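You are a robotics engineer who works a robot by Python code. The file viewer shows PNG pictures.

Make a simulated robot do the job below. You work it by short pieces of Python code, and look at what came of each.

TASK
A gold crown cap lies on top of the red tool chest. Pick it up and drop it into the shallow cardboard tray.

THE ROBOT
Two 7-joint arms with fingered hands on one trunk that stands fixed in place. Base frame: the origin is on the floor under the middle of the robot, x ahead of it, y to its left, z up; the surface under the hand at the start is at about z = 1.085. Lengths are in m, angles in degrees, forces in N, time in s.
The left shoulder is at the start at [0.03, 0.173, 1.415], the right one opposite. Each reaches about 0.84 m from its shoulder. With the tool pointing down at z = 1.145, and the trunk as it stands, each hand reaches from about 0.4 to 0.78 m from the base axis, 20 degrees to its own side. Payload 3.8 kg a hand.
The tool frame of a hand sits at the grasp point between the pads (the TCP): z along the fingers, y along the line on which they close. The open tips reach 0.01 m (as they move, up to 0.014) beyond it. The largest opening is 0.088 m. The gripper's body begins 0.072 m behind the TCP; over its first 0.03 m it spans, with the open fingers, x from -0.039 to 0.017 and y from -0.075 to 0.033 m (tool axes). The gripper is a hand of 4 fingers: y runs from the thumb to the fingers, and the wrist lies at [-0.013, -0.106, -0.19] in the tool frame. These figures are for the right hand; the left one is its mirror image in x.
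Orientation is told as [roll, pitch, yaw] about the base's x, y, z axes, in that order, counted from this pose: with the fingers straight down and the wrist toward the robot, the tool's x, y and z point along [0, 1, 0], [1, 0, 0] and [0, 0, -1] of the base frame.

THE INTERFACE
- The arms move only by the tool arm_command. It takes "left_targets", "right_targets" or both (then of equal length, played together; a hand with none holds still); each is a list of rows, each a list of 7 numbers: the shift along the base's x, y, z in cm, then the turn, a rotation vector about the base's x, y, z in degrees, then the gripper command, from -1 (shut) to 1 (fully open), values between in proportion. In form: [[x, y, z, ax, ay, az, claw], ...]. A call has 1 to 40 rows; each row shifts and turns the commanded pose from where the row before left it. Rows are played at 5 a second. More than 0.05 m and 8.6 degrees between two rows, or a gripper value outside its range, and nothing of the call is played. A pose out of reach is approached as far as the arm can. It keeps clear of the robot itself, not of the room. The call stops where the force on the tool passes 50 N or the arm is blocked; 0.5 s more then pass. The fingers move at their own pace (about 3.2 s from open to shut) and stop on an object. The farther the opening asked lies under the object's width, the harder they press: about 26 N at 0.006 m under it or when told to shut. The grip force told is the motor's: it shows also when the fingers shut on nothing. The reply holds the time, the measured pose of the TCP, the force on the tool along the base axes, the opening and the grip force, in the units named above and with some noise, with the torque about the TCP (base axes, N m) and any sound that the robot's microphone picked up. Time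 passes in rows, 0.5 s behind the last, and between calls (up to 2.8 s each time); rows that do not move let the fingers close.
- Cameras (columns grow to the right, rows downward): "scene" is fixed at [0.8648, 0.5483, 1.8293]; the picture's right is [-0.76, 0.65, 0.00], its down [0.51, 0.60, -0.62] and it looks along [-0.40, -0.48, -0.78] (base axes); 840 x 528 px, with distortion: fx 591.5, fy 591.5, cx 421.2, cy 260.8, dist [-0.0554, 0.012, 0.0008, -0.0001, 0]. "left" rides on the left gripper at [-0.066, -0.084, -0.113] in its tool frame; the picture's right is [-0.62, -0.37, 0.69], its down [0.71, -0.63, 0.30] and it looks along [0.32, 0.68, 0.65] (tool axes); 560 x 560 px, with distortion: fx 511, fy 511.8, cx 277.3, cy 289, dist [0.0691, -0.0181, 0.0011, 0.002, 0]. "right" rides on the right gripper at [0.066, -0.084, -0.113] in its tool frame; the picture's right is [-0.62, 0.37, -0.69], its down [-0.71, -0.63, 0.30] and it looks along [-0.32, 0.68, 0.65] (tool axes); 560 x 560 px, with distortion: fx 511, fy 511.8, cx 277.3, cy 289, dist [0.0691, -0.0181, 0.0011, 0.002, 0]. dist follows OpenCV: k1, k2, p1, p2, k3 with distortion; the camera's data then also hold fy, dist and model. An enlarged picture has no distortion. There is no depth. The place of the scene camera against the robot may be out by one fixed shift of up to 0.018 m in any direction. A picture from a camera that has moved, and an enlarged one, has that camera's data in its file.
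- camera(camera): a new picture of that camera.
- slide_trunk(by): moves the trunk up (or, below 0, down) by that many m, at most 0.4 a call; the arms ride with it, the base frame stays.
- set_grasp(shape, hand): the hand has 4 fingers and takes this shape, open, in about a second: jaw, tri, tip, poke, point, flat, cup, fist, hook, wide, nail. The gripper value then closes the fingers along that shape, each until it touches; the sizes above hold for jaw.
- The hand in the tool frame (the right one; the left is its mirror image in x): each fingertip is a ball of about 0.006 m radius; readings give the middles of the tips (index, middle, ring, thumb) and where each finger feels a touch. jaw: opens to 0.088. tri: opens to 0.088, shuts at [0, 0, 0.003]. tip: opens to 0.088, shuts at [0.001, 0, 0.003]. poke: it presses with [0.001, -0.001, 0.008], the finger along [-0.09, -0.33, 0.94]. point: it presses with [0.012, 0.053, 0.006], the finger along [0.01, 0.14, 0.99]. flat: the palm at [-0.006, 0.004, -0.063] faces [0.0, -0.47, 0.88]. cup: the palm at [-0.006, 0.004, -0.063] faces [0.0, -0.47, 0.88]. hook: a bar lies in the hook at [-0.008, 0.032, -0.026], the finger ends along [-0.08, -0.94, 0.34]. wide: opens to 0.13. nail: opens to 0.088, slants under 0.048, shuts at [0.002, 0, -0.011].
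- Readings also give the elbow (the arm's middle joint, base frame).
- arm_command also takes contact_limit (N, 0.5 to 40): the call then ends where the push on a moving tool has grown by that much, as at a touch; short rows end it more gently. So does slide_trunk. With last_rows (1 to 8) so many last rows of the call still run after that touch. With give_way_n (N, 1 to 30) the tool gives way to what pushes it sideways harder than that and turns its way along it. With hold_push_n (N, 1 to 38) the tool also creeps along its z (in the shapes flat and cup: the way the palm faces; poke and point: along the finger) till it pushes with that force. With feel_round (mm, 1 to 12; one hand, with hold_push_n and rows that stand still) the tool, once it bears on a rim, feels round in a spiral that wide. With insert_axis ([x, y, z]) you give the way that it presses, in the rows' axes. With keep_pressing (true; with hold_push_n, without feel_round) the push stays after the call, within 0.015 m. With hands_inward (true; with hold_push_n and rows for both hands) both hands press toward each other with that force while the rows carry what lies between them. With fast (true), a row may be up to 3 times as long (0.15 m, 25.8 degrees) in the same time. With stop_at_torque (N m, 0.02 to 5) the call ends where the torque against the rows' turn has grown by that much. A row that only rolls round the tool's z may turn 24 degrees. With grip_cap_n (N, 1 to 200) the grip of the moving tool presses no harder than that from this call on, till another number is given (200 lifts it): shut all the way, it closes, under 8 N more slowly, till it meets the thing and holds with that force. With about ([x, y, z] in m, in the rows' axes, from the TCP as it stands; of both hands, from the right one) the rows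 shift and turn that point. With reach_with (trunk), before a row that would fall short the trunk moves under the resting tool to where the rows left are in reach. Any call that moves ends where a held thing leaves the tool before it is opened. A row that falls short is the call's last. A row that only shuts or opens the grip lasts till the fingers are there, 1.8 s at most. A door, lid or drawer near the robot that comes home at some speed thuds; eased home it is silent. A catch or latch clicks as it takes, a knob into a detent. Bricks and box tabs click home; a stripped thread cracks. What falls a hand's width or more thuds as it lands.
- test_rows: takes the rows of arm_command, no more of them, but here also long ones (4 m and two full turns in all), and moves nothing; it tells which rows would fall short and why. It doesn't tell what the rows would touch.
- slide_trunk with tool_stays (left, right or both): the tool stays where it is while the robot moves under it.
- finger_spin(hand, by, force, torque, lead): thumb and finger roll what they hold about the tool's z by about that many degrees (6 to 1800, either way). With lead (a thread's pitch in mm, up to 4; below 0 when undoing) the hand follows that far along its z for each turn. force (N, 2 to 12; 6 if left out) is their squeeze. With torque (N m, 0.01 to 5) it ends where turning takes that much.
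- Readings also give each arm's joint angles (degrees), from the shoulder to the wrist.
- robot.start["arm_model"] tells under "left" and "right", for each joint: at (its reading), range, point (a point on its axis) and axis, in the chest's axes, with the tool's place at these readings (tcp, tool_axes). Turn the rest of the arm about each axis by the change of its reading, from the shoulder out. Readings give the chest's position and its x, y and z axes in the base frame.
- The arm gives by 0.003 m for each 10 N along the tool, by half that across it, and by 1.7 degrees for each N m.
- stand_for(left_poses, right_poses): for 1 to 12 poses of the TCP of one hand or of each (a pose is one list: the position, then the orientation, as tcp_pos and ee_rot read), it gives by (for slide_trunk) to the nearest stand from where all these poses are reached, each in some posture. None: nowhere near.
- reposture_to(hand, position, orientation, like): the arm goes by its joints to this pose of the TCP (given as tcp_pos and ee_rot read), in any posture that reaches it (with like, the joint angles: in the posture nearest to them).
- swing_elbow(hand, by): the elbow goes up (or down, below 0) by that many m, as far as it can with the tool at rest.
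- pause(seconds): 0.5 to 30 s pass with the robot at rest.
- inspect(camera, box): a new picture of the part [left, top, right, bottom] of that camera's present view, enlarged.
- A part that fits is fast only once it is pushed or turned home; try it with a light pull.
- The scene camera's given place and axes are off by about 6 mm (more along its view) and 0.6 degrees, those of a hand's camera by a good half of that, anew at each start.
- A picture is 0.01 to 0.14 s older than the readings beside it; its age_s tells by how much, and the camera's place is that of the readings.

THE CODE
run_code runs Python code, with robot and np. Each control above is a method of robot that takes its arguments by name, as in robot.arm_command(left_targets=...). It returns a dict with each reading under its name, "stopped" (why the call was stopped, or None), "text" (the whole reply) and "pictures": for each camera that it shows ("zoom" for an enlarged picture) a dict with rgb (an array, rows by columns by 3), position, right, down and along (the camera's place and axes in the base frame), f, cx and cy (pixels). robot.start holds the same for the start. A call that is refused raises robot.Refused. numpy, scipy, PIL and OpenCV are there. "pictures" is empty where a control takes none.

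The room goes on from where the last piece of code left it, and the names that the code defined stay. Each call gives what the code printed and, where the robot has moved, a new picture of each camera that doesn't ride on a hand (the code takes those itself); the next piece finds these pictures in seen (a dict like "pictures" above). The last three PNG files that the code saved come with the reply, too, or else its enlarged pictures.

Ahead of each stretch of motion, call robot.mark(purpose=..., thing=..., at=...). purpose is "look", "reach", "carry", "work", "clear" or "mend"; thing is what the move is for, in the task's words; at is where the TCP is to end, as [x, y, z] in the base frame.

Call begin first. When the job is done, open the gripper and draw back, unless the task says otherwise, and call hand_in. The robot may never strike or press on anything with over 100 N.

Request:
begin()

```text
The code runs in /workdir/runs/start0.
time: 0.0
left_tcp_pos: [0.4769, 0.3534, 1.4344]
left_ee_rot: [0.0, -0.1, 0.0]
left_force: [0.5, -0.3, 0.0]
left_torque: [0.0, 0.0, 0.01]
left_finger_gap: 0.0877
left_grip_force: 0.0
left_shape: jaw
left_fingertips: [[-0.0046, 0.0487, 0.0023], [0.0089, 0.0501, 0.0028], [0.0226, 0.0502, 0.0002], [0.0005, -0.0503, 0.0007]]
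left_joint angles: [16.1, 5.1, -1.7, 102.3, -8.2, 31.7, -19.1]
left_elbow: [0.0927, 0.301, 1.7076]
right_tcp_pos: [0.6057, -0.0841, 1.334]
right_ee_rot: [0.0, 0.0, 0.0]
right_force: [1.0, 0.3, -0.1]
right_torque: [0.0, -0.04, 0.04]
right_finger_gap: 0.0875
right_grip_force: 0.0
right_shape: jaw
right_fingertips: [[0.0052, 0.0492, 0.0025], [-0.0094, 0.05, 0.0038], [-0.0235, 0.0502, 0.0001], [0.0002, -0.0503, 0.0013]]
right_joint angles: [-41.2, 45.5, -42.9, 90.3, 9.1, 19.4, 2.6]
right_elbow: [0.2317, -0.1066, 1.6633]
trunk travel left (down, up): [-0.422, 0.168]
chest position: [0.0011, -0.0005, 1.4147]
chest axes: [[1.0, 0.0, -0.0003], [0.0, 1.0, -0.0001], [0.0003, 0.0001, 1.0]]
at 0 s; pictures: scene
```

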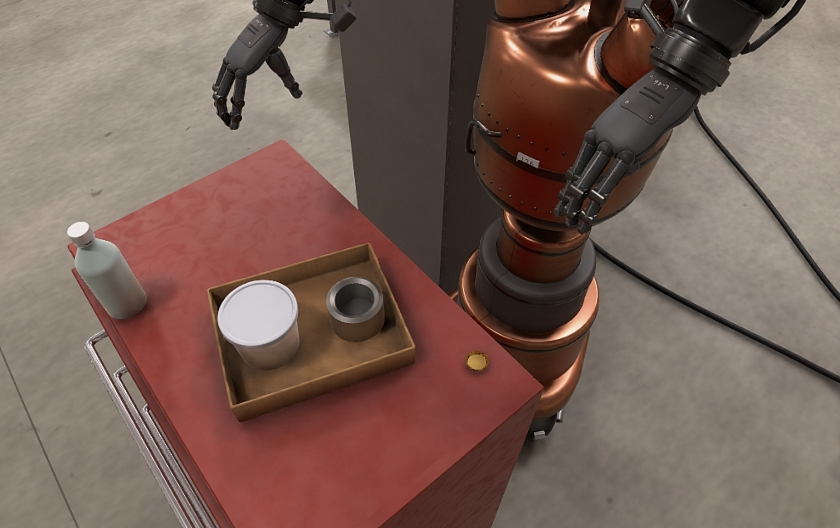

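```python
import numpy as np, cv2
from PIL import Image
S=robot.start
print(S.keys())
p=S['pictures']['scene']
print({k:v for k,v in p.items() if k!='rgb'})
def ray(p,u,v):
    K=np.array([[p['f'],0,p['cx']],[0,p.get('fy',p['f']),p['cy']],[0,0,1.]])
    d=p.get('dist',None)
    if d is not None:
        x,y=cv2.undistortPoints(np.array([[[u,v]]],float),K,np.array(d,float))[0,0]
    else:
        x=(u-p['cx'])/p['f']; y=(v-p['cy'])/p.get('fy',p['f'])
    r=x*np.array(p['right'])+y*np.array(p['down'])+np.array(p['along'])
    return np.array(p['position']),r/np.linalg.norm(r)
def onz(p,u,v,z):
    o,r=ray(p,u,v); return o+r*(z-o[2])/r[2]
print(onz(p,477,361,1.088))
for q in [(208,290),(370,243),(415,347),(233,408)]: print(onz(p,*q,1.12))
for q in [(283,140),(543,386),(67,246)]: print(onz(p,*q,1.085))
z1=robot.inspect(camera='scene',box=[437,331,517,391])['pictures']['zoom']
z2=robot.inspect(camera='scene',box=[190,220,440,430])['pictures']['zoom']
l=robot.camera(camera='left')['pictures']['left']
Image.fromarray(z1['rgb']).save('a.png');Image.fromarray(z2['rgb']).save('b.png');Image.fromarray(l['rgb']).save('c.png')
print({k:v for k,v in l.items() if k!='rgb'})
print({k:v for k,v in z1.items() if k!='rgb'},z1['rgb'].shape)
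print(S['arm_model'])
```

```text
dict_keys(['stopped', 'text', 'time', 'left_tcp_pos', 'left_ee_rot', 'left_force', 'left_torque', 'left_finger_gap', 'left_grip_force', 'left_shape', 'left_fingertips', 'left_joint angles', 'left_elbow', 'right_tcp_pos', 'right_ee_rot', 'right_force', 'right_torque', 'right_finger_gap', 'right_grip_force', 'right_shape', 'right_fingertips', 'right_joint angles', 'right_elbow', 'trunk travel left (down, up)', 'chest position', 'chest axes', 'pictures', 'arm_model'])
{'position': array([0.8648, 0.5483, 1.8293]), 'right': array([-0.7619,  0.6477,  0.    ]), 'down': array([ 0.506 ,  0.5952, -0.6242]), 'along': array([-0.4043, -0.4756, -0.7812]), 'f': 591.5, 'cx': 421.2, 'cy': 260.8, 'fy': 591.5, 'dist': array([-0.0554,  0.012 ,  0.0008, -0.0001,  0.    ]), 'model': 'radial', 'age_s': 0.101}
[0.53852631 0.2864199  1.088     ]
[ 0.77516498 -0.04660614  1.12      ]
[0.53586952 0.03696542 1.12      ]
[0.60253955 0.22661454 1.12      ]
[0.83989779 0.14430783 1.12      ]
[ 0.48948647 -0.30667612  1.085     ]
[0.49475434 0.37310191 1.085     ]
[ 0.91115493 -0.31388652  1.085     ]
{'position': array([0.3946, 0.2866, 1.5477]), 'right': array([-0.3693, -0.6197, -0.6926]), 'down': array([-0.628 ,  0.7157, -0.3054]), 'along': array([ 0.6849,  0.3222, -0.6534]), 'f': 511.0, 'cx': 277.3, 'cy': 289.0, 'fy': 511.8, 'dist': array([ 0.0691, -0.0181,  0.0011,  0.002 ,  0.    ]), 'model': 'radial', 'age_s': 0.085}
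{'position': array([0.8648, 0.5483, 1.8293]), 'right': array([-0.7619,  0.6477,  0.    ]), 'down': array([ 0.506 ,  0.5952, -0.6242]), 'along': array([-0.4043, -0.4756, -0.7812]), 'f': 5147.5, 'cx': -67.3, 'cy': -611.2, 'age_s': 0.101} (526, 840, 3)
{'left': {'at': [16.05, 5.07, -1.71, 102.26, -8.24, 31.74, -19.08], 'range': [[-129.0, 129.0], [-84.0, 118.0], [-147.0, 147.0], [2.0, 147.0], [-164.0, 164.0], [-115.0, 115.0], [-172.0, 172.0]], 'point': [[0.0297, 0.1191, -0.1483], [0.0296, 0.1733, 0.0003], [0.0378, 0.2086, 0.09], [0.0906, 0.2999, 0.2926], [0.1872, 0.3308, 0.2872], [0.3712, 0.3656, 0.2104], [0.4133, 0.3656, 0.1545]], 'axis': [[-0.0003, 0.3428, 0.9394], [-0.2765, 0.9028, -0.3295], [-0.0847, -0.3644, -0.9274], [-0.3049, 0.8956, -0.3241], [-0.909, -0.1721, 0.3796], [-0.261, 0.9451, -0.1966], [-0.6022, -0.0002, 0.7984]], 'slides': [False, False, False, False, False, False, False], 'tcp': [0.4772, 0.3531, 0.0207], 'tool_axes': [[-0.0001, 1.0, 0.0002], [1.0, 0.0001, 0.0004], [0.0004, 0.0002, -1.0]]}, 'right': {'at': [-41.25, 45.47, -42.93, 90.26, 9.11, 19.39, 2.64], 'range': [[-129.0, 129.0], [-84.0, 118.0], [-147.0, 147.0], [2.0, 147.0], [-164.0, 164.0], [-115.0, 115.0], [-172.0, 172.0]], 'point': [[0.0297, -0.1193, -0.1483], [0.0296, -0.1736, 0.0003], [0.0814, -0.1541, 0.0796], [0.232, -0.1082, 0.2452], [0.3305, -0.0996, 0.2215], [0.499, -0.0966, 0.1095], [0.5411, -0.0966, 0.0536]], 'axis': [[0.0003, 0.343, -0.9394], [-0.6594, 0.7063, 0.2577], [0.5358, 0.201, 0.8201], [-0.1236, 0.9795, -0.1593], [0.8328, 0.0151, -0.5534], [-0.0366, 0.9989, -0.0279], [0.6022, -0.0002, -0.7984]], 'slides': [False, False, False, False, False, False, False], 'tcp': [0.605, -0.084, -0.0803], 'tool_axes': [[0.0002, 1.0, -0.0001], [1.0, -0.0002, 0.0004], [0.0004, -0.0001, -1.0]]}}
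at 0 s; pictures: a.png, b.png, c.png
```

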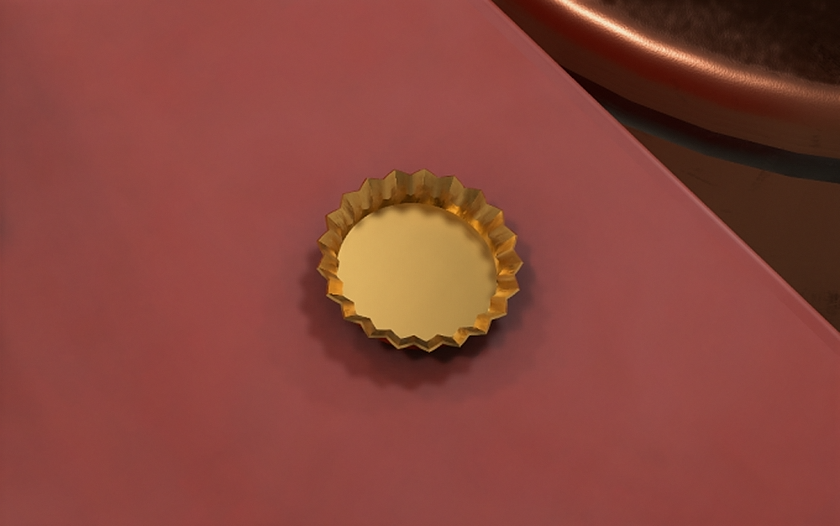

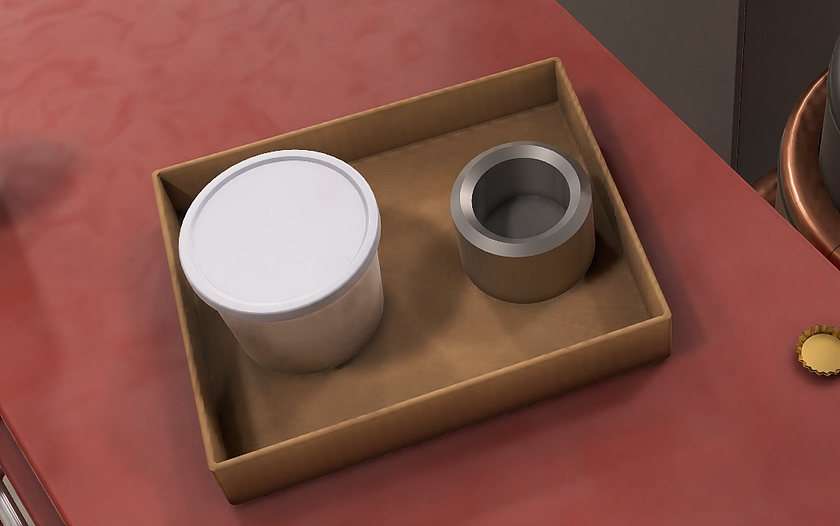

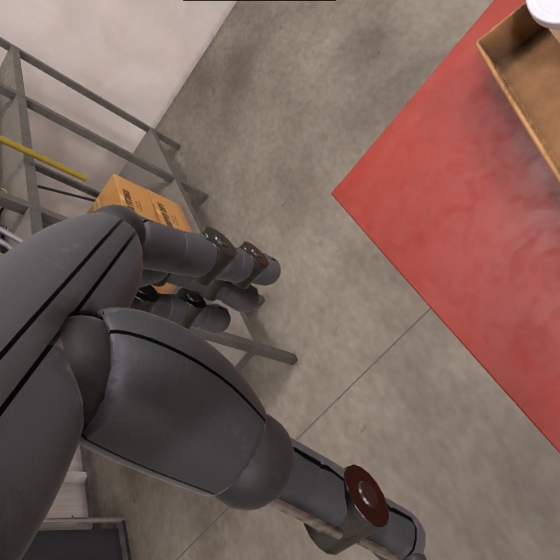

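```python
def proj(p,X):
    d=np.array(X)-np.array(p['position']); x=d@p['right']/(d@p['along']); y=d@p['down']/(d@p['along'])
    if p.get('dist',None) is not None:
        k1,k2,p1,p2,k3=p['dist']; r2=x*x+y*y; s=1+k1*r2+k2*r2*r2+k3*r2**3
        x,y=x*s+2*p1*x*y+p2*(r2+2*x*x), y*s+p1*(r2+2*y*y)+2*p2*x*y
    return np.array([p['cx']+p['f']*x,p['cy']+p.get('fy',p['f'])*y])
def tri(*obs):
    A=np.zeros((3,3));b=np.zeros(3);R=[]
    for pp,u,v in obs:
        o,r=ray(pp,u,v);M=np.eye(3)-np.outer(r,r);A+=M;b+=M@o;R.append((M,o))
    X=np.linalg.solve(A,b);return X,[round(float(np.linalg.norm(M@(X-o))),4) for M,o in R]
print('cap',onz(z1,420,260,1.091),np.linalg.norm(onz(z1,317,268,1.091)-onz(z1,524,264,1.091)))
print('tray corner D',tri((z2,213,467),(l,477,42)))
# heights
def height(pp,bot,top,z0=1.085):
    B=onz(pp,*bot,z0); hs=np.arange(0,.2,.0005); e=[np.linalg.norm(proj(pp,B+[0,0,h])-top) for h in hs]; i=np.argmin(e); return B,hs[i],e[i]
print(height(z2,(232,504),(213,467)),height(z2,(670,356),(670,316)))
for z in (1.13,1.14,1.15): print('ring',z,onz(z2,521,198,z),np.linalg.norm(onz(z2,451,203,z)-onz(z2,592,195,z)))
print('ring front bottom',onz(z2,530,303,1.088))
for z in (1.16,1.18,1.2): print('tub',z,onz(z2,280,233,z),np.linalg.norm(onz(z2,179,245,z)-onz(z2,381,222,z)))
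print('tub front bottom',onz(z2,300,374,1.088))
for q in [(156,174),(558,59),(670,316),(213,467)]: print(onz(z2,*q,1.125))
r=robot.camera(camera='right')['pictures']['right'];Image.fromarray(r['rgb']).save('a.png')
print(robot.test_rows(left_targets=[[6.2,-6.7,-28,0,0,0,0],[0,0,-6,0,0,0,0],[0,0,8,0,0,0,0],[14,-14,0,0,0,0,0],[0,0,-6,0,0,0,0]])['text'])
```

```text
cap [0.53946803 0.28727045 1.091     ] 0.03350167522121932
tray corner D (array([0.84107223, 0.15249166, 1.13728861]), [0.0005, 0.0005])
(array([0.84205457, 0.14737392, 1.085     ]), np.float64(0.0445), np.float64(2.510919982256424)) (array([0.60697162, 0.23070567, 1.085     ]), np.float64(0.0445), np.float64(0.7618368343163417))
ring 1.13 [0.62221798 0.11479042 1.13      ] 0.0816526786967436
ring 1.14 [0.62568691 0.12098961 1.14      ] 0.08048504422374562
ring 1.15 [0.62915583 0.1271888  1.15      ] 0.07931740975074779
ring front bottom [0.64794372 0.15237464 1.088     ]
tub 1.16 [0.74668644 0.06692943 1.16      ] 0.10870976686574217
tub 1.18 [0.75021591 0.08131373 1.18      ] 0.10546130528302171
tub 1.2 [0.75374537 0.09569803 1.2       ] 0.10221284370030119
tub front bottom [0.77440095 0.10552092 1.088     ]
[ 0.77493824 -0.04230745  1.125     ]
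[0.53940017 0.04073647 1.125     ]
[0.60490276 0.2287767  1.125     ]
[0.84073487 0.14491018 1.125     ]
every row is in reach
left fingertips at the last pose, as now bent (base frame): [[0.729, 0.141, 1.113], [0.73, 0.155, 1.112], [0.73, 0.169, 1.115], [0.63, 0.146, 1.114]]
at 0 s; pictures: scene, a.png
```

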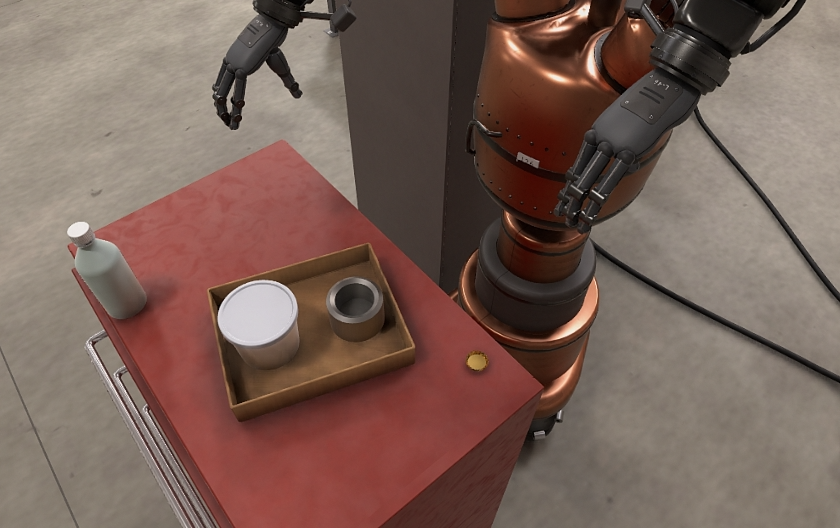

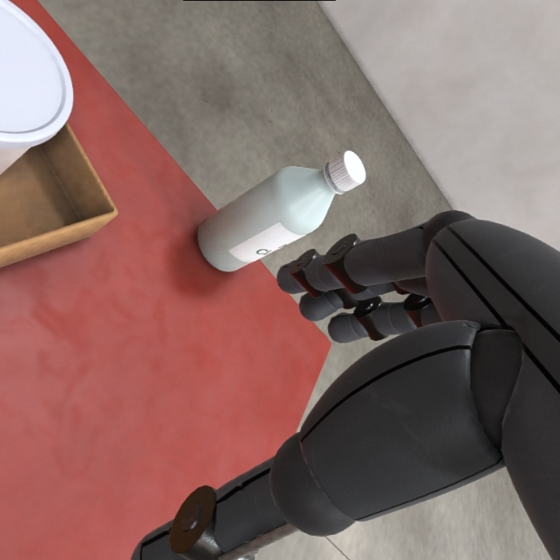

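```python
print('A',tri((z2,156,174),(r,116,212)), onz(r,116,212,1.1295), onz(z2,156,174,1.1295))
print('chest corner',tri((p,67,246),(r,332,344)), onz(r,332,344,1.085), onz(p,67,246,1.085))
print('D',onz(l,477,42,1.1295),onz(z2,213,467,1.1295))
print('bottle top',tri((p,78,230),(r,354,167)))
print('chest corner L',onz(l,332,193,1.085), onz(l,559,452,1.085), onz(p,543,386,1.085),onz(p,383,527,1.085))
```

```text
A (array([ 0.77456438, -0.02867216,  1.13664861]), [0.0036, 0.0036]) [ 0.77683136 -0.0264283   1.1295    ] [ 0.77551239 -0.03853387  1.1295    ]
chest corner (array([ 0.90885865, -0.29592584,  1.09233025]), [0.0064, 0.0064]) [ 0.91011472 -0.29392689  1.085     ] [ 0.91115493 -0.31388652  1.085     ]
D [0.84919613 0.15044165 1.1295    ] [0.84088863 0.14748757 1.1295    ]
bottle top (array([ 0.87771531, -0.1197845 ,  1.26046002]), [0.0058, 0.0058])
chest corner L [0.92141773 0.37102706 1.085     ] [0.51543178 0.37408013 1.085     ] [0.49475434 0.37310191 1.085     ] [0.77774337 0.37548117 1.085     ]
at 0 s; pictures: none, as the robot has not moved
```

```python
def ease(n):
    t=np.linspace(0,1,n+1); return np.diff((1-np.cos(np.pi*t))/2)
def show(R):
    print('stopped:',R['stopped'])
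    for k in R:
        if k.startswith('left') or 'sound' in k or k=='time': print(k,R[k])
robot.mark(purpose='reach',thing='gold crown cap',at=[0.540,0.288,1.089])
R=robot.set_grasp(shape='nail',hand='left'); show(R)
cur=np.array(R['left_tcp_pos']); tgt=np.array([0.540,0.288,1.150])
n=12; w=ease(n); g=np.linspace(1,0,n+1)[1:]
rows=[list((tgt-cur)*100*w[i])+[0,0,0,float(g[i])] for i in range(n)]
R=robot.arm_command(left_targets=rows); show(R)
l2=robot.camera(camera='left')['pictures']['left'];Image.fromarray(l2['rgb']).save('a.png')
z3=robot.inspect(camera='scene',box=[380,200,600,400])['pictures']['zoom'];Image.fromarray(z3['rgb']).save('b.png')
print(proj(l2,[0.5395,0.2873,1.091]))
```

```text
stopped: None
time 0.9
left_tcp_pos [0.4768, 0.3533, 1.4345]
left_ee_rot [0.0, -0.1, 0.0]
left_force [0.2, -0.5, 0.0]
left_torque [-0.01, -0.03, 0.0]
left_finger_gap 0.088
left_grip_force 0.1
left_shape nail
left_fingertips [[0.0, 0.0487, 0.002], [0.0079, -0.0031, -0.0358], [0.0203, -0.0071, -0.0426], [0.0005, -0.0503, 0.0007]]
left_joint angles [16.1, 5.1, -1.7, 102.3, -8.2, 31.7, -19.1]
left_elbow [0.0927, 0.301, 1.7076]
stopped: None
time 3.9
left_tcp_pos [0.5407, 0.2855, 1.1498]
left_ee_rot [0.0, -0.1, 0.0]
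left_force [0.2, 0.1, -0.5]
left_torque [0.01, 0.0, 0.0]
left_finger_gap 0.0446
left_grip_force 0.0
left_shape nail
left_fingertips [[-0.0012, 0.0283, -0.0103], [0.0078, -0.0027, -0.0394], [0.0208, -0.0053, -0.0463], [-0.001, -0.0296, -0.0107]]
left_joint angles [11.1, 43.7, -10.9, 106.2, -10.9, -10.8, -11.5]
left_elbow [0.2729, 0.2969, 1.5928]
left joints allow a turn about the tool's z of [130.0, -170.0]
[402.84189816 418.83456725]
at 4 s; pictures: scene, a.png, b.png
```

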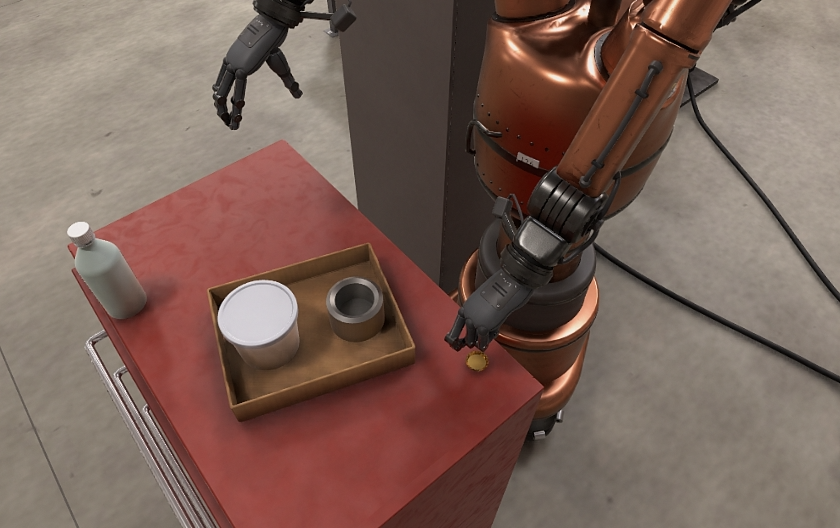

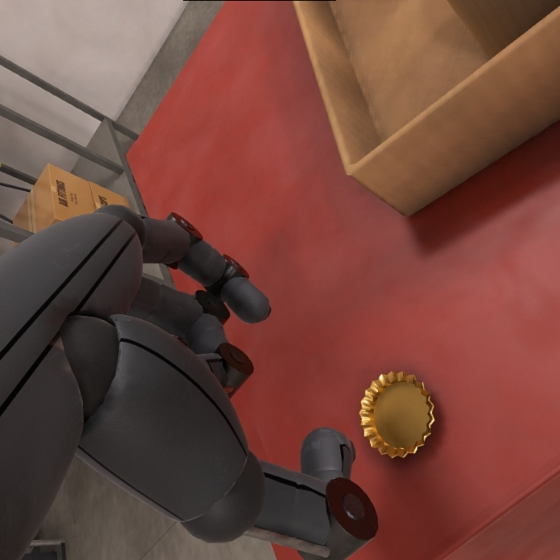

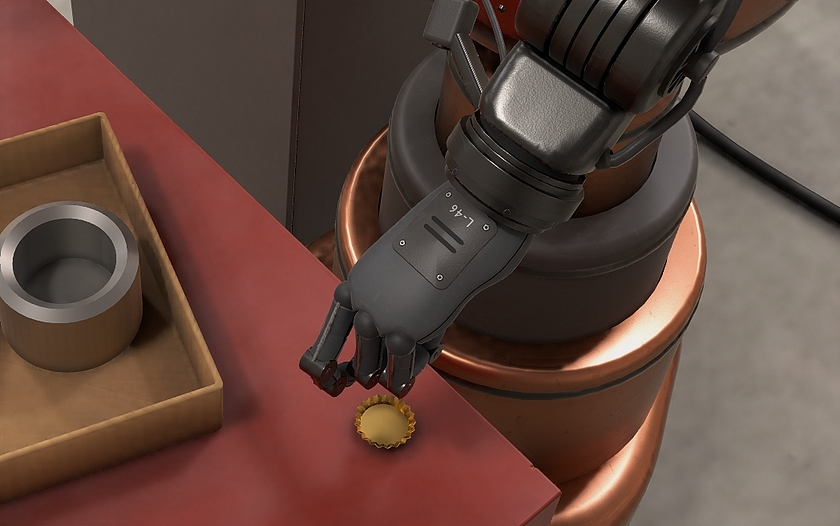

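```python
from scipy.spatial.transform import Rotation as Rot
def toolR(R): return Rot.from_euler('xyz',R['left_ee_rot'],degrees=True).as_matrix()@np.array([[0,1,0],[1,0,0],[0,0,-1.]]).T
def tips(R): return np.array(R['left_tcp_pos'])+np.array(R['left_fingertips'])@toolR(R).T
T=tips(R);print(T)
z4=robot.inspect(camera='left',box=[200,250,460,510])['pictures']['zoom']
im=z4['rgb'].copy();print(im.shape)
for t in (T[0],T[3]):
    q=proj(z4,t); rad=z4['f']*0.006/((t-z4['position'])@z4['along']); print(q,rad); cv2.circle(im,tuple(int(x) for x in q),int(rad),(0,255,0),1)
hsv=cv2.cvtColor(z4['rgb'],cv2.COLOR_RGB2HSV)
m=((hsv[...,0]>12)&(hsv[...,0]<35)&(hsv[...,1]>80)).astype(np.uint8)
n_,lab,st,ce=cv2.connectedComponentsWithStats(m); i=1+np.argmax(st[1:,4]); print(st[i],ce[i])
for a in np.linspace(0,2*np.pi,42):
    q=proj(z4,np.array([0.5395,0.2873,1.091])+0.0165*np.array([np.cos(a),np.sin(a),0])); cv2.circle(im,tuple(int(x) for x in q),1,(0,255,255),-1)
Image.fromarray(im).save('a.png')
z5=robot.inspect(camera='left',box=[338,355,458,475])['pictures']['zoom'];Image.fromarray(z5['rgb']).save('b.png')
im=z3['rgb'].copy()
for t in T: cv2.circle(im,tuple(int(x) for x in proj(z3,t)),17,(0,255,0),1)
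Image.fromarray(im).save('c.png')
print(tri((z1,420,260),(l2,403,414)),tri((z2,670,316),(l2,351,168)),tri((z2,670,356),(l2,408,215)))
```

```text
[[0.56898198 0.2843     1.16014938]
 [0.53793124 0.2933     1.18919523]
 [0.5353192  0.3063     1.19609068]
 [0.51108137 0.2845     1.16044832]]
(560, 560, 3)
[ 97.64938232 128.54314601] 40.28030323057456
[261.3413895  465.15725776] 52.998646803211976
[  344   263   161   185 21827] [423.84647455 354.56672928]
(array([0.54013154, 0.28671271, 1.09130701]), [0.0009, 0.0009]) (array([0.60704716, 0.23224234, 1.13119767]), [0.0006, 0.0006]) (array([0.60782476, 0.23315443, 1.08832328]), [0.001, 0.001])
at 4 s; pictures: a.png, b.png, c.png
```

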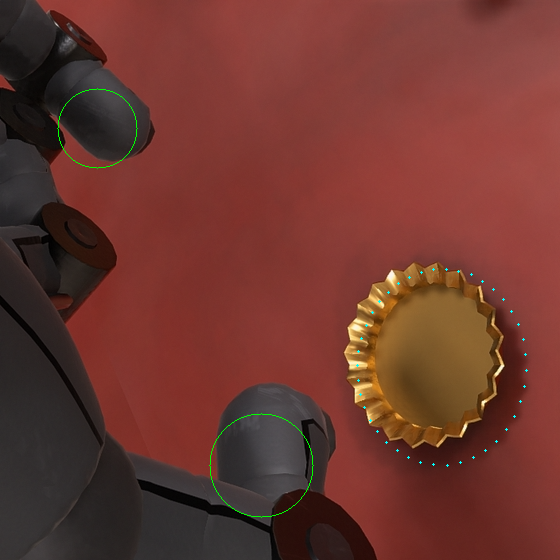

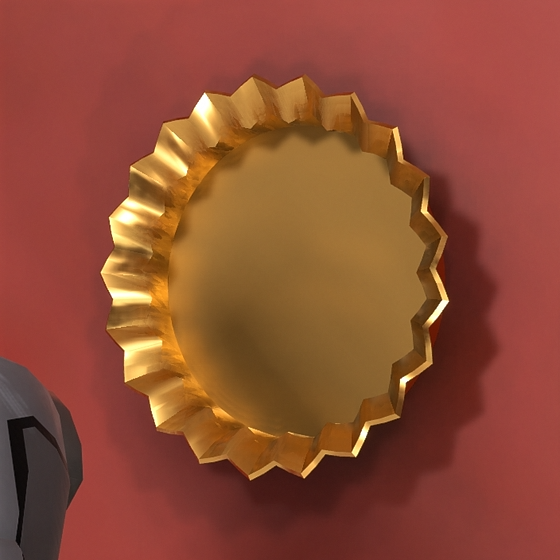

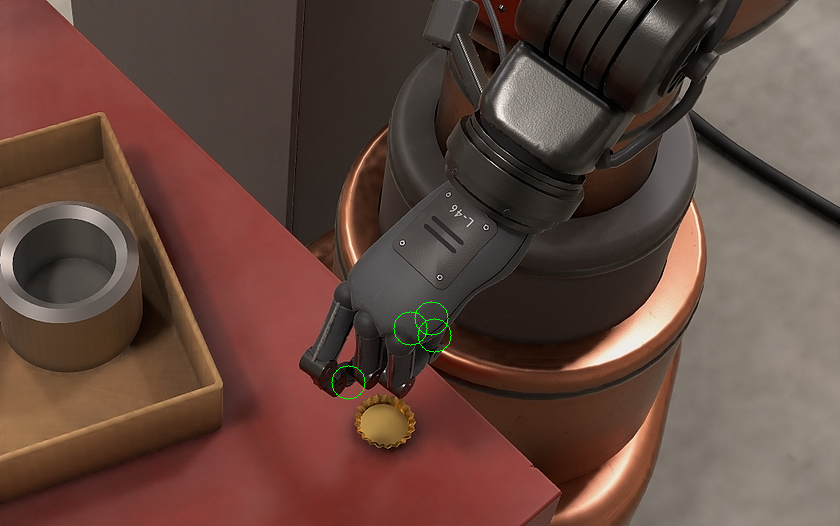

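```python
from scipy.optimize import least_squares
t5=[(254,75),(305,75),(355,93),(398,127),(429,177),(447,236),(450,300),(431,362),(402,417),(358,456),(305,478),(250,479),(199,463),(156,429),(124,381),(106,329),(101,273),(108,217),(129,165),(160,123),(205,92)]
t1=[(424,169),(455,175),(483,190),(503,210),(517,236),(523,264),(519,290),(507,314),(487,334),(460,347),(430,352),(399,349),(370,338),(345,320),(327,297),(317,269),(318,242),(326,217),(343,195),(366,179),(394,170)]
def circ(pp,pts,z):
    P=np.array([onz(pp,*q,z) for q in pts])[:,:2]
    s=least_squares(lambda x:np.linalg.norm(P-x[:2],axis=1)-x[2],list(P.mean(0))+[.016]); return s.x.round(4),np.std(s.fun).round(5)
for z in (1.08,1.085,1.091,1.097): print(z,circ(z5,t5,z),circ(z1,t1,z))
za=robot.inspect(camera='scene',box=[195,60,315,140])['pictures']['zoom']
im=za['rgb'].copy()
RT=np.array(S['right_tcp_pos'])+np.array(S['right_fingertips'])@np.array([[0,1,0],[1,0,0],[0,0,-1.]])
RT=RT+np.array(R['right_tcp_pos'])-np.array(S['right_tcp_pos']); print(R['right_tcp_pos'])
for t in RT:
    q=proj(za,t);print(q); cv2.circle(im,tuple(int(x) for x in q),int(za['f']*0.006/((t-za['position'])@za['along'])),(0,255,0),1)
Image.fromarray(im).save('a.png')
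zb=robot.inspect(camera='left',box=[200,250,300,350])['pictures']['zoom']
zc=robot.inspect(camera='left',box=[280,410,380,510])['pictures']['zoom']
ims=[]
for zz,t in ((zb,T[0]),(zc,T[3])):
    im=np.clip(zz['rgb']*1.6,0,255).astype(np.uint8); q=proj(zz,t);print(q); cv2.circle(im,tuple(int(x) for x in q),int(zz['f']*0.006/((t-zz['position'])@zz['along'])),(0,255,0),1); ims.append(im)
Image.fromarray(np.hstack(ims)).save('b.png')
im=l['rgb'].copy()
for t in tips(S):
    q=proj(l,t);print(q); cv2.circle(im,tuple(int(x) for x in q),int(l['f']*0.006/((t-l['position'])@l['along'])),(0,255,0),1)
Image.fromarray(im).save('c.png')
```

```text
1.08 (array([0.5489, 0.2931, 0.0172]), np.float64(0.00011)) (array([0.5345, 0.2832, 0.017 ]), np.float64(8e-05))
1.085 (array([0.5464, 0.2911, 0.0167]), np.float64(0.00011)) (array([0.5367, 0.285 , 0.0169]), np.float64(8e-05))
1.091 (array([0.5433, 0.2887, 0.0162]), np.float64(0.0001)) (array([0.5394, 0.2871, 0.0167]), np.float64(8e-05))
1.097 (array([0.5403, 0.2863, 0.0156]), np.float64(0.0001)) (array([0.542 , 0.2892, 0.0166]), np.float64(8e-05))
[0.6056, -0.084, 1.3339]
[289.45164726 475.37118988]
[252.58992407 447.33101733]
[213.8546144  400.42772809]
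[686.81616851 267.25265367]
[252.43550153 328.45261759]
[229.67760926 313.46441171]
[258.21548841 282.16148514]
[235.91314345 306.32643291]
[209.20061152 329.790721  ]
[390.42127098 567.94883936]
at 4 s; pictures: a.png, b.png, c.png
```

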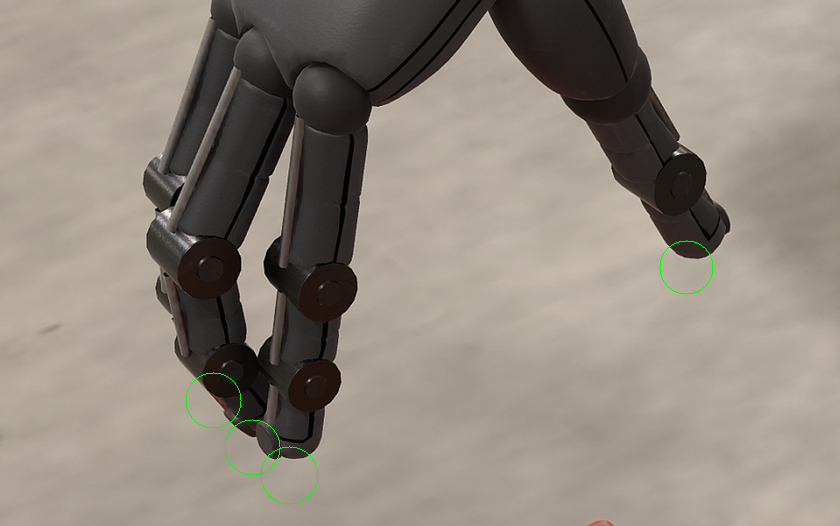

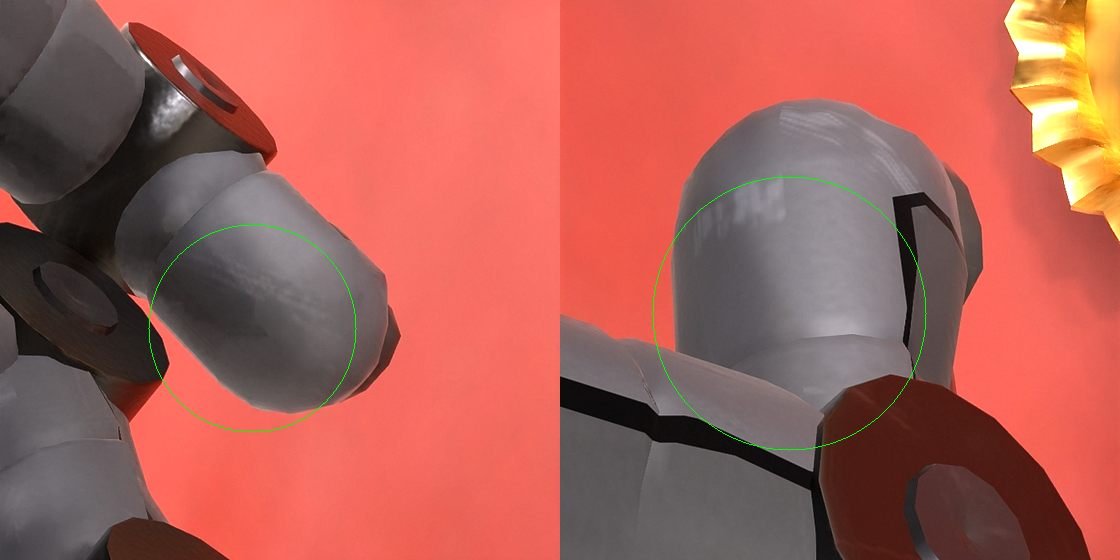

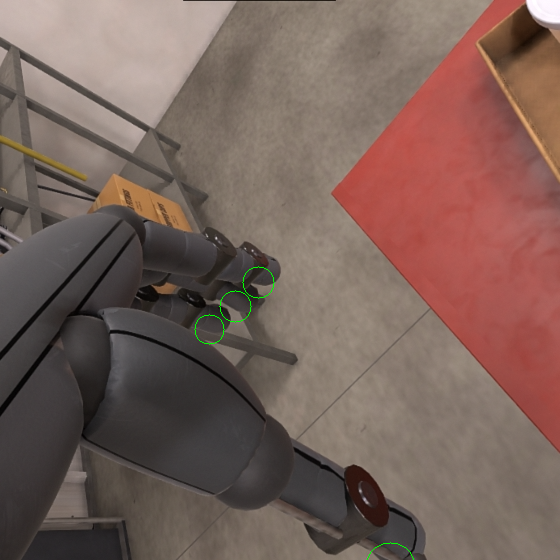

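```python
C=robot.camera(camera='left'); print(C.get('left_tcp_pos'), C['pictures']['left']['position'], l2['position'], z5['position'])
cur=np.array(C.get('left_tcp_pos',R['left_tcp_pos'])); tgt=np.array([0.543,0.2925,1.096])
robot.mark(purpose='reach',thing='gold crown cap',at=[0.543,0.2925,1.082])
n=6; w=ease(n)
rows=[list((tgt-cur)*100*w[i])+[0,0,0,0] for i in range(n)]
R=robot.arm_command(left_targets=rows); show(R)
T=tips(R);print(T)
l3=robot.camera(camera='left')['pictures']['left']
z6=robot.inspect(camera='left',box=[190,260,430,500])['pictures']['zoom'];Image.fromarray(z6['rgb']).save('a.png')
z7=robot.inspect(camera='scene',box=[420,310,540,390])['pictures']['zoom'];Image.fromarray(z7['rgb']).save('b.png')
```

```text
None [0.4564 0.2196 1.263 ] [0.4564 0.2196 1.263 ] [0.4564 0.2196 1.263 ]
stopped: None
time 5.3
left_tcp_pos [0.5427, 0.2952, 1.0962]
left_ee_rot [0.0, -0.1, 0.0]
left_force [-0.4, -0.1, 0.5]
left_torque [0.0, 0.04, -0.01]
left_finger_gap 0.0443
left_grip_force 0.1
left_shape nail
left_fingertips [[-0.0012, 0.0283, -0.0103], [0.0078, -0.0027, -0.0394], [0.0208, -0.0053, -0.0463], [-0.001, -0.0296, -0.0107]]
left_joint angles [15.9, 51.5, -9.0, 101.7, -13.1, -14.7, -11.7]
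left_elbow [0.2914, 0.3103, 1.5471]
left joints allow a turn about the tool's z of [120.0, -160.0]
[[0.57098198 0.294      1.10654938]
 [0.53993124 0.303      1.13559523]
 [0.5373192  0.316      1.14249068]
 [0.51308137 0.2942     1.10684832]]
at 5 s; pictures: scene, a.png, b.png
```

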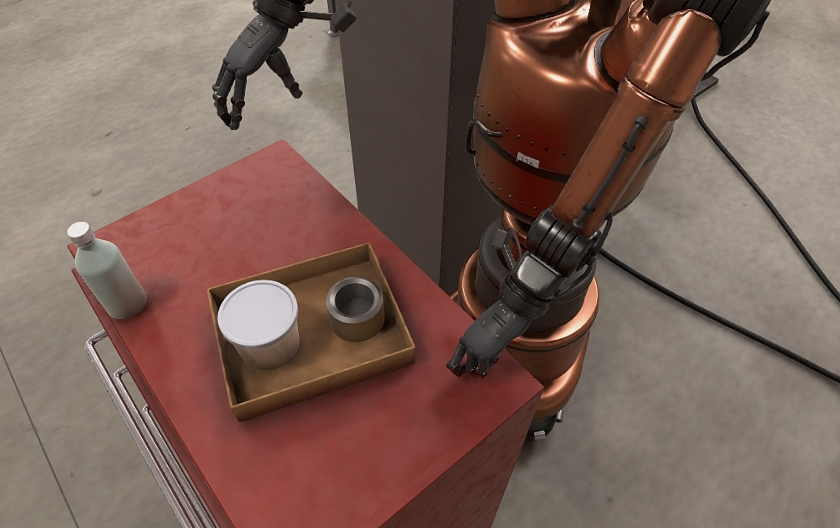

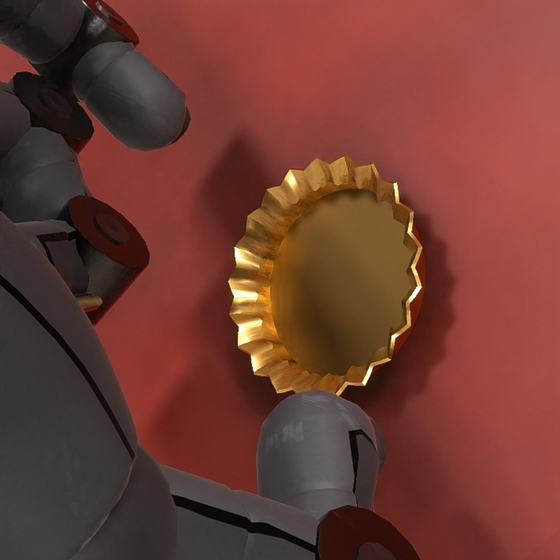

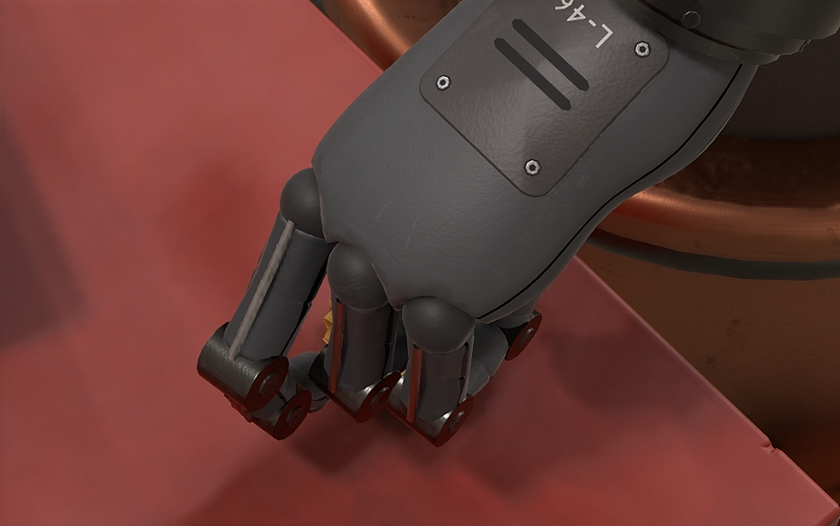

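```python
t6=[(318,158),(346,156),(373,164),(397,183),(414,211),(422,246),(421,286),(411,326),(392,360),(365,386),(277,393),(253,374),(238,346),(229,314),(228,280),(234,247),(248,215),(267,188),(291,169)]
for z in (1.085,1.088,1.091,1.094,1.097): print(z,circ(z5,t5,z),circ(z6,t6,z))
print(z6['position'])
print('tips seen', onz(z6,143,108,T[0][2]), onz(z6,315,450,T[3][2]), 'model',T[0],T[3])
print('nails seen', onz(z6,188,122,T[0][2]-.006), onz(z6,383,447,T[3][2]-.006))
```

```text
1.085 (array([0.5464, 0.2911, 0.0167]), np.float64(0.00011)) (array([0.5469, 0.2915, 0.0168]), np.float64(0.00012))
1.088 (array([0.5449, 0.2899, 0.0165]), np.float64(0.00011)) (array([0.5448, 0.29  , 0.0164]), np.float64(0.00012))
1.091 (array([0.5433, 0.2887, 0.0162]), np.float64(0.0001)) (array([0.5427, 0.2885, 0.016 ]), np.float64(0.00011))
1.094 (array([0.5418, 0.2875, 0.0159]), np.float64(0.0001)) (array([0.5406, 0.287 , 0.0156]), np.float64(0.00011))
1.097 (array([0.5403, 0.2863, 0.0156]), np.float64(0.0001)) (array([0.5385, 0.2855, 0.0152]), np.float64(0.00011))
[0.4593 0.2287 1.2102]
tips seen [0.57182729 0.29115673 1.10654938] [0.51632753 0.29129892 1.10684832] model [0.57098198 0.294      1.10654938] [0.51308137 0.2942     1.10684832]
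nails seen [0.56946261 0.28931345 1.10054938] [0.51443698 0.28720265 1.10084832]
at 5 s; pictures: none, as the robot has not moved
```

```python
robot.mark(purpose='reach',thing='gold crown cap',at=[0.5425,0.2935,1.081])
R=robot.arm_command(left_targets=[[-0.01,-0.1,-0.4,0,0,0,0],[-0.01,-0.07,-0.4,0,0,0,0],[0,0,-0.3,0,0,0,0]],contact_limit=3); show(R)
R=robot.arm_command(left_targets=[[0,0,0,0,0,0,0]]*4,hold_push_n=3); show(R); print(R['text'])
z8=robot.inspect(camera='left',box=[190,260,430,500])['pictures']['zoom'];Image.fromarray(z8['rgb']).save('a.png')
if R['left_force'][2]>1.5 and R['left_tcp_pos'][2]<1.085:
    R=robot.arm_command(left_targets=[[0,0,0,0,0,0,-1]]*4,hold_push_n=3,grip_cap_n=5); print(R['text'])
    z9=robot.inspect(camera='left',box=[190,260,430,500])['pictures']['zoom'];Image.fromarray(z9['rgb']).save('b.png')
```

```text
stopped: None
time 6.4
left_tcp_pos [0.5437, 0.2923, 1.0844]
left_ee_rot [0.0, -0.1, 0.0]
left_force [0.5, 1.3, -0.1]
left_torque [-0.02, 0.01, -0.01]
left_finger_gap 0.0443
left_grip_force 0.1
left_shape nail
left_fingertips [[-0.0012, 0.0283, -0.0103], [0.0078, -0.0027, -0.0394], [0.0208, -0.0053, -0.0463], [-0.001, -0.0296, -0.0107]]
left_joint angles [15.9, 53.5, -9.1, 100.8, -12.8, -15.7, -11.7]
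left_elbow [0.2969, 0.3067, 1.5401]
left joints allow a turn about the tool's z of [110.0, -150.0]
stopped: None
time 7.7
left_tcp_pos [0.5436, 0.2928, 1.0818]
left_ee_rot [0.0, -0.1, 0.0]
left_force [0.0, 0.4, 1.6]
left_mean force [0.11, 0.29, 0.36]
left_torque [0.0, 0.02, 0.0]
left_finger_gap 0.0444
left_grip_force 0.0
left_shape nail
left_fingertips [[-0.0012, 0.0283, -0.0103], [0.0078, -0.0027, -0.0394], [0.0208, -0.0053, -0.0463], [0.0006, -0.0289, -0.0107]]
left_touch [[-0.0036, 0.0254, -0.0042], None, None, [0.0019, -0.0255, -0.0038]]
left_joint angles [16.1, 54.1, -9.1, 100.4, -12.9, -16.1, -11.7]
left_elbow [0.2986, 0.305, 1.5355]
left joints allow a turn about the tool's z of [110.0, -150.0]
time: 7.7
left_tcp_pos: [0.5436, 0.2928, 1.0818]
left_ee_rot: [0.0, -0.1, 0.0]
left_force: [0.0, 0.4, 1.6]
left_mean force: [0.11, 0.29, 0.36]
left_torque: [0.0, 0.02, 0.0]
left_finger_gap: 0.0444
left_grip_force: 0.0
left_shape: nail
left_fingertips: [[-0.0012, 0.0283, -0.0103], [0.0078, -0.0027, -0.0394], [0.0208, -0.0053, -0.0463], [0.0006, -0.0289, -0.0107]]
left_touch: [[-0.0036, 0.0254, -0.0042], -, -, [0.0019, -0.0255, -0.0038]]
left_joint angles: [16.1, 54.1, -9.1, 100.4, -12.9, -16.1, -11.7]
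left_elbow: [0.2986, 0.305, 1.5355]
right_tcp_pos: [0.6056, -0.0839, 1.334]
right_ee_rot: [0.0, 0.0, 0.0]
right_force: [-0.2, -1.0, -0.3]
right_mean force: [-0.16, 0.07, -0.14]
right_torque: [0.03, -0.01, 0.01]
right_finger_gap: 0.0878
right_grip_force: 0.2
right_shape: jaw
right_fingertips: [[0.0052, 0.0492, 0.0025], [-0.0094, 0.05, 0.0038], [-0.0235, 0.0502, 0.0001], [0.0002, -0.0503, 0.0013]]
right_joint angles: [-41.3, 45.5, -42.9, 90.3, 9.1, 19.4, 2.7]
right_elbow: [0.2317, -0.1066, 1.6633]
left joints allow a turn about the tool's z of: [110.0, -150.0]
trunk travel left (down, up): [-0.422, 0.168]
chest position: [0.0011, -0.0005, 1.4147]
chest axes: [[1.0, 0.0, -0.0003], [0.0, 1.0, -0.0001], [0.0003, 0.0001, 1.0]]
time: 9.6
left_tcp_pos: [0.5442, 0.2928, 1.0801]
left_ee_rot: [0.0, -0.1, 0.0]
left_force: [-1.3, -0.6, 3.9]
left_mean force: [0.11, -0.14, 2.7]
left_torque: [-0.03, 0.0, 0.01]
left_finger_gap: 0.0255
left_grip_force: 5.6
left_shape: nail
left_fingertips: [[-0.0021, 0.0164, -0.0119], [0.007, -0.0035, -0.047], [0.0214, -0.0048, -0.0518], [-0.0004, -0.0198, -0.0119]]
left_touch: [[-0.0018, 0.0134, -0.0102], -, -, [-0.0016, -0.0155, -0.0099]]
left_joint angles: [16.3, 54.4, -9.0, 100.2, -13.0, -16.0, -11.7]
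left_elbow: [0.3015, 0.3074, 1.5352]
right_tcp_pos: [0.605, -0.0837, 1.333]
right_ee_rot: [0.0, 0.0, 0.0]
right_force: [0.5, 0.5, -0.1]
right_mean force: [0.1, 0.19, 0.08]
right_torque: [0.01, 0.0, 0.0]
right_finger_gap: 0.0878
right_grip_force: 0.1
right_shape: jaw
right_fingertips: [[0.0052, 0.0492, 0.0025], [-0.0094, 0.05, 0.0038], [-0.0235, 0.0502, 0.0001], [0.0002, -0.0503, 0.0013]]
right_joint angles: [-41.3, 45.5, -42.9, 90.3, 9.1, 19.4, 2.7]
right_elbow: [0.2317, -0.1066, 1.6633]
left joints allow a turn about the tool's z of: [110.0, -150.0]
trunk travel left (down, up): [-0.422, 0.168]
chest position: [0.0006, -0.0007, 1.4147]
chest axes: [[1.0, 0.0, 0.0001], [0.0, 1.0, 0.0001], [-0.0001, -0.0001, 1.0]]
at 10 s; pictures: scene, a.png, b.png
```

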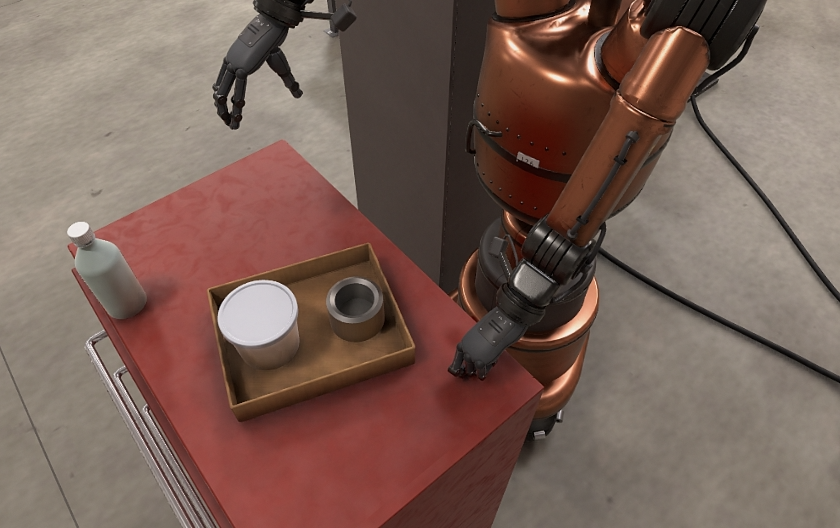

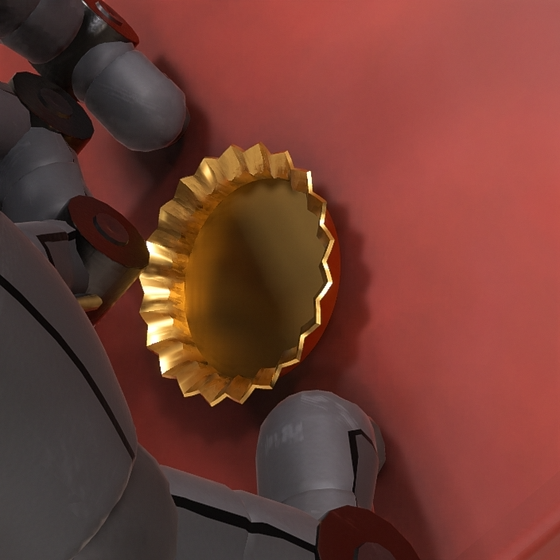

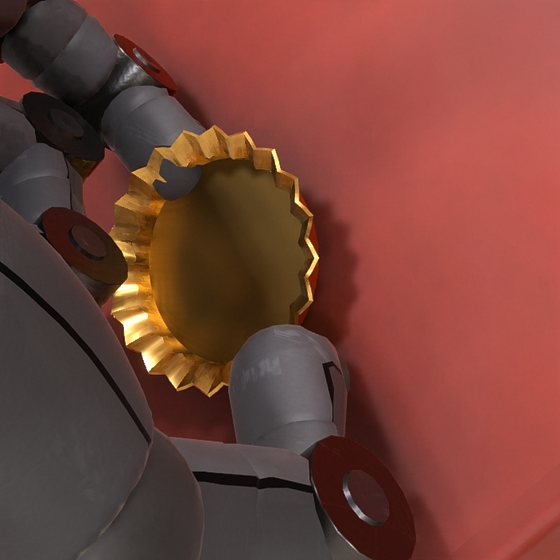

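```python
off=np.array([0.0035,0.005,0]); tcp7=np.array([0.5427,0.2952,1.0962])
def ony(pp,u,v,y,o_=np.zeros(3)):
    o,r_=ray(pp,u,v); o=o+o_; return o+r_*(y-o[1])/r_[1]
for nm,q,x in [('iPIP',(268,382),0.005),('iDIP',(292,413),0.006),('mPIP',(380,395),0.017),('rPIP',(453,420),0.031),('tIP',(523,335),0.007),('iMCP',(305,200),-0.007),('mMCP',(357,275),0.009),('rMCP',(438,322),0.024)]:
    print(nm,(ony(z7,*q,tcp7[1]+x,off)-tcp7).round(4))
tcp2=np.array([0.5407,0.2855,1.1498]); ho=np.array([-0.001,0.003,0.0005])
for nm,q,x in [('iPIP',(182,224),-0.01),('iDIP',(236,267),-0.008),('mDIP',(235,358),0.001),('tIP',(352,508),-0.008),('tMCP',(235,500),0.0)]:
    print(nm,(ony(l2,*q,tcp2[1]+x,ho)-tcp2).round(4))
print('C',onz(l2,351,168,1.129)+ho, onz(l2,408,215,1.0845)+ho, 'wall',onz(l2,296,2,1.129)+ho,'D',onz(l,477,42,1.129)+ho)
print('ring base',[ (onz(l2,*q,1.088)+ho).round(4) for q in [(449,1),(470,32),(491,58)]])
print('ring',circ(z2,[(451,203),(592,195),(522,142),(520,256),(470,163),(572,235),(470,239),(572,158)],1.14))
print('tub',circ(z2,[(179,245),(381,222),(290,150),(270,320),(210,185),(350,285),(205,298),(355,172)],1.168))
```

```text
iPIP [0.0492 0.005  0.0427]
iDIP [0.0421 0.006  0.0225]
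mPIP [0.0285 0.017  0.0293]
rPIP [0.0216 0.031  0.0304]
tIP [-0.0304  0.007  -0.0285]
iMCP [ 0.0305 -0.007   0.0774]
mMCP [0.031  0.009  0.0699]
rMCP [0.0226 0.024  0.062 ]
iPIP [ 0.0403 -0.01    0.0401]
iDIP [ 0.0325 -0.008   0.0204]
mDIP [-0.0004  0.001   0.0274]
tIP [-0.0482 -0.008   0.0236]
tMCP [-0.0423  0.      0.0457]
C [0.6081351  0.23601557 1.1295    ] [0.60951498 0.23736982 1.085     ] wall [0.7215483  0.19900041 1.1295    ] D [0.84873965 0.15327885 1.1295    ]
ring base [array([0.6779, 0.1566, 1.0885]), array([0.6525, 0.1643, 1.0885]), array([0.6319, 0.1697, 1.0885])]
ring (array([0.6251, 0.1207, 0.0398]), np.float64(0.00039))
tub (array([0.7473, 0.072 , 0.0538]), np.float64(0.00083))
at 10 s; pictures: none, as the robot has not moved
```

```python
H=np.array([[0.028,-0.001,0.010,.007],[0.037,-0.001,0.021,.010],[0.045,-0.002,0.041,.011],[0.038,-0.004,0.058,.009],[0.03,-0.007,0.075,.011],[0.028,0.009,0.03,.011],[0.021,0.023,0.03,.011],[0,0.022,0.035,.011],[0.022,0.026,0.062,.012],[-0.029,0,0.0107,.007],[-0.048,0,0.023,.011],[-0.042,0,0.046,.012],[-0.035,0,0.08,.018],[-0.001,-0.001,0.009,0.016]])
ringc=np.array([0.6295,0.128]); tubc=np.array([0.751,0.080]); Cc=np.array([0.609,0.2365]); vv=np.array([0.33,0.944])
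def cyl(P,c,rad,top):
    dr=np.linalg.norm(P[:,:2]-c,axis=1)-rad; dz=P[:,2]-top
    return np.hypot(np.maximum(dr,0),np.maximum(dz,0))+np.minimum(np.maximum(dr,dz),0)
def clear(pos,yaw):
    P=Rot.from_euler('z',yaw,degrees=True).apply(H[:,:3])+pos
    dw=np.abs((P[:,:2]-Cc)@vv+0.002)-0.002; w=np.hypot(np.maximum(dw,0),np.maximum(P[:,2]-1.13,0))
    return np.array([(cyl(P,ringc,.04,1.142)-H[:,3]).min(),(cyl(P,tubc,.054,1.172)-H[:,3]).min(),(w-H[:,3]).min()])
for z in (1.092,1.10,1.11,1.12):
    best=max(((clear(np.array([x,y,z]),yw).min(),x,y,yw) for x in np.arange(.66,.76,.003) for y in np.arange(.14,.21,.003) for yw in range(-45,15,5)))
    print(z,np.round(best,4),clear(np.array([best[1],best[2],z]),best[3]).round(4))
```

```text
1.092 [ 6.60e-03  7.59e-01  2.09e-01 -2.00e+01] [0.0779 0.0521 0.0066]
1.1 [ 6.60e-03  7.59e-01  2.09e-01 -2.50e+01] [0.0819 0.0497 0.0066]
1.11 [ 8.20e-03  6.78e-01  1.73e-01 -3.50e+01] [0.009  0.0104 0.0082]
1.12 [ 1.17e-02  6.81e-01  1.76e-01 -3.00e+01] [0.0132 0.0136 0.0117]
at 10 s; pictures: none, as the robot has not moved
```

```python
robot.mark(purpose='carry',thing='gold crown cap',at=[0.681,0.174,1.115])
R=robot.arm_command(left_targets=[[0,0,0.8,0,0,0,-1]]*4); show(R)
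z9=robot.inspect(camera='left',box=[160,230,460,530])['pictures']['zoom'];Image.fromarray(z9['rgb']).save('a.png')
```

```text
stopped: None
time 10.8
left_tcp_pos [0.5463, 0.2929, 1.1108]
left_ee_rot [0.0, -0.1, 0.0]
left_force [0.1, 0.9, -0.2]
left_torque [0.05, 0.0, -0.02]
left_finger_gap 0.0252
left_grip_force 4.8
left_shape nail
left_fingertips [[-0.0021, 0.0164, -0.0119], [0.007, -0.0035, -0.047], [0.0216, -0.0049, -0.0527], [-0.0004, -0.0198, -0.0119]]
left_touch [[-0.0012, 0.013, -0.0125], None, None, [-0.0013, -0.0162, -0.0109]]
left_joint angles [14.6, 49.8, -9.4, 102.3, -12.4, -13.3, -11.6]
left_elbow [0.2878, 0.3034, 1.5569]
left joints allow a turn about the tool's z of [120.0, -160.0]
at 11 s; pictures: scene, a.png
```

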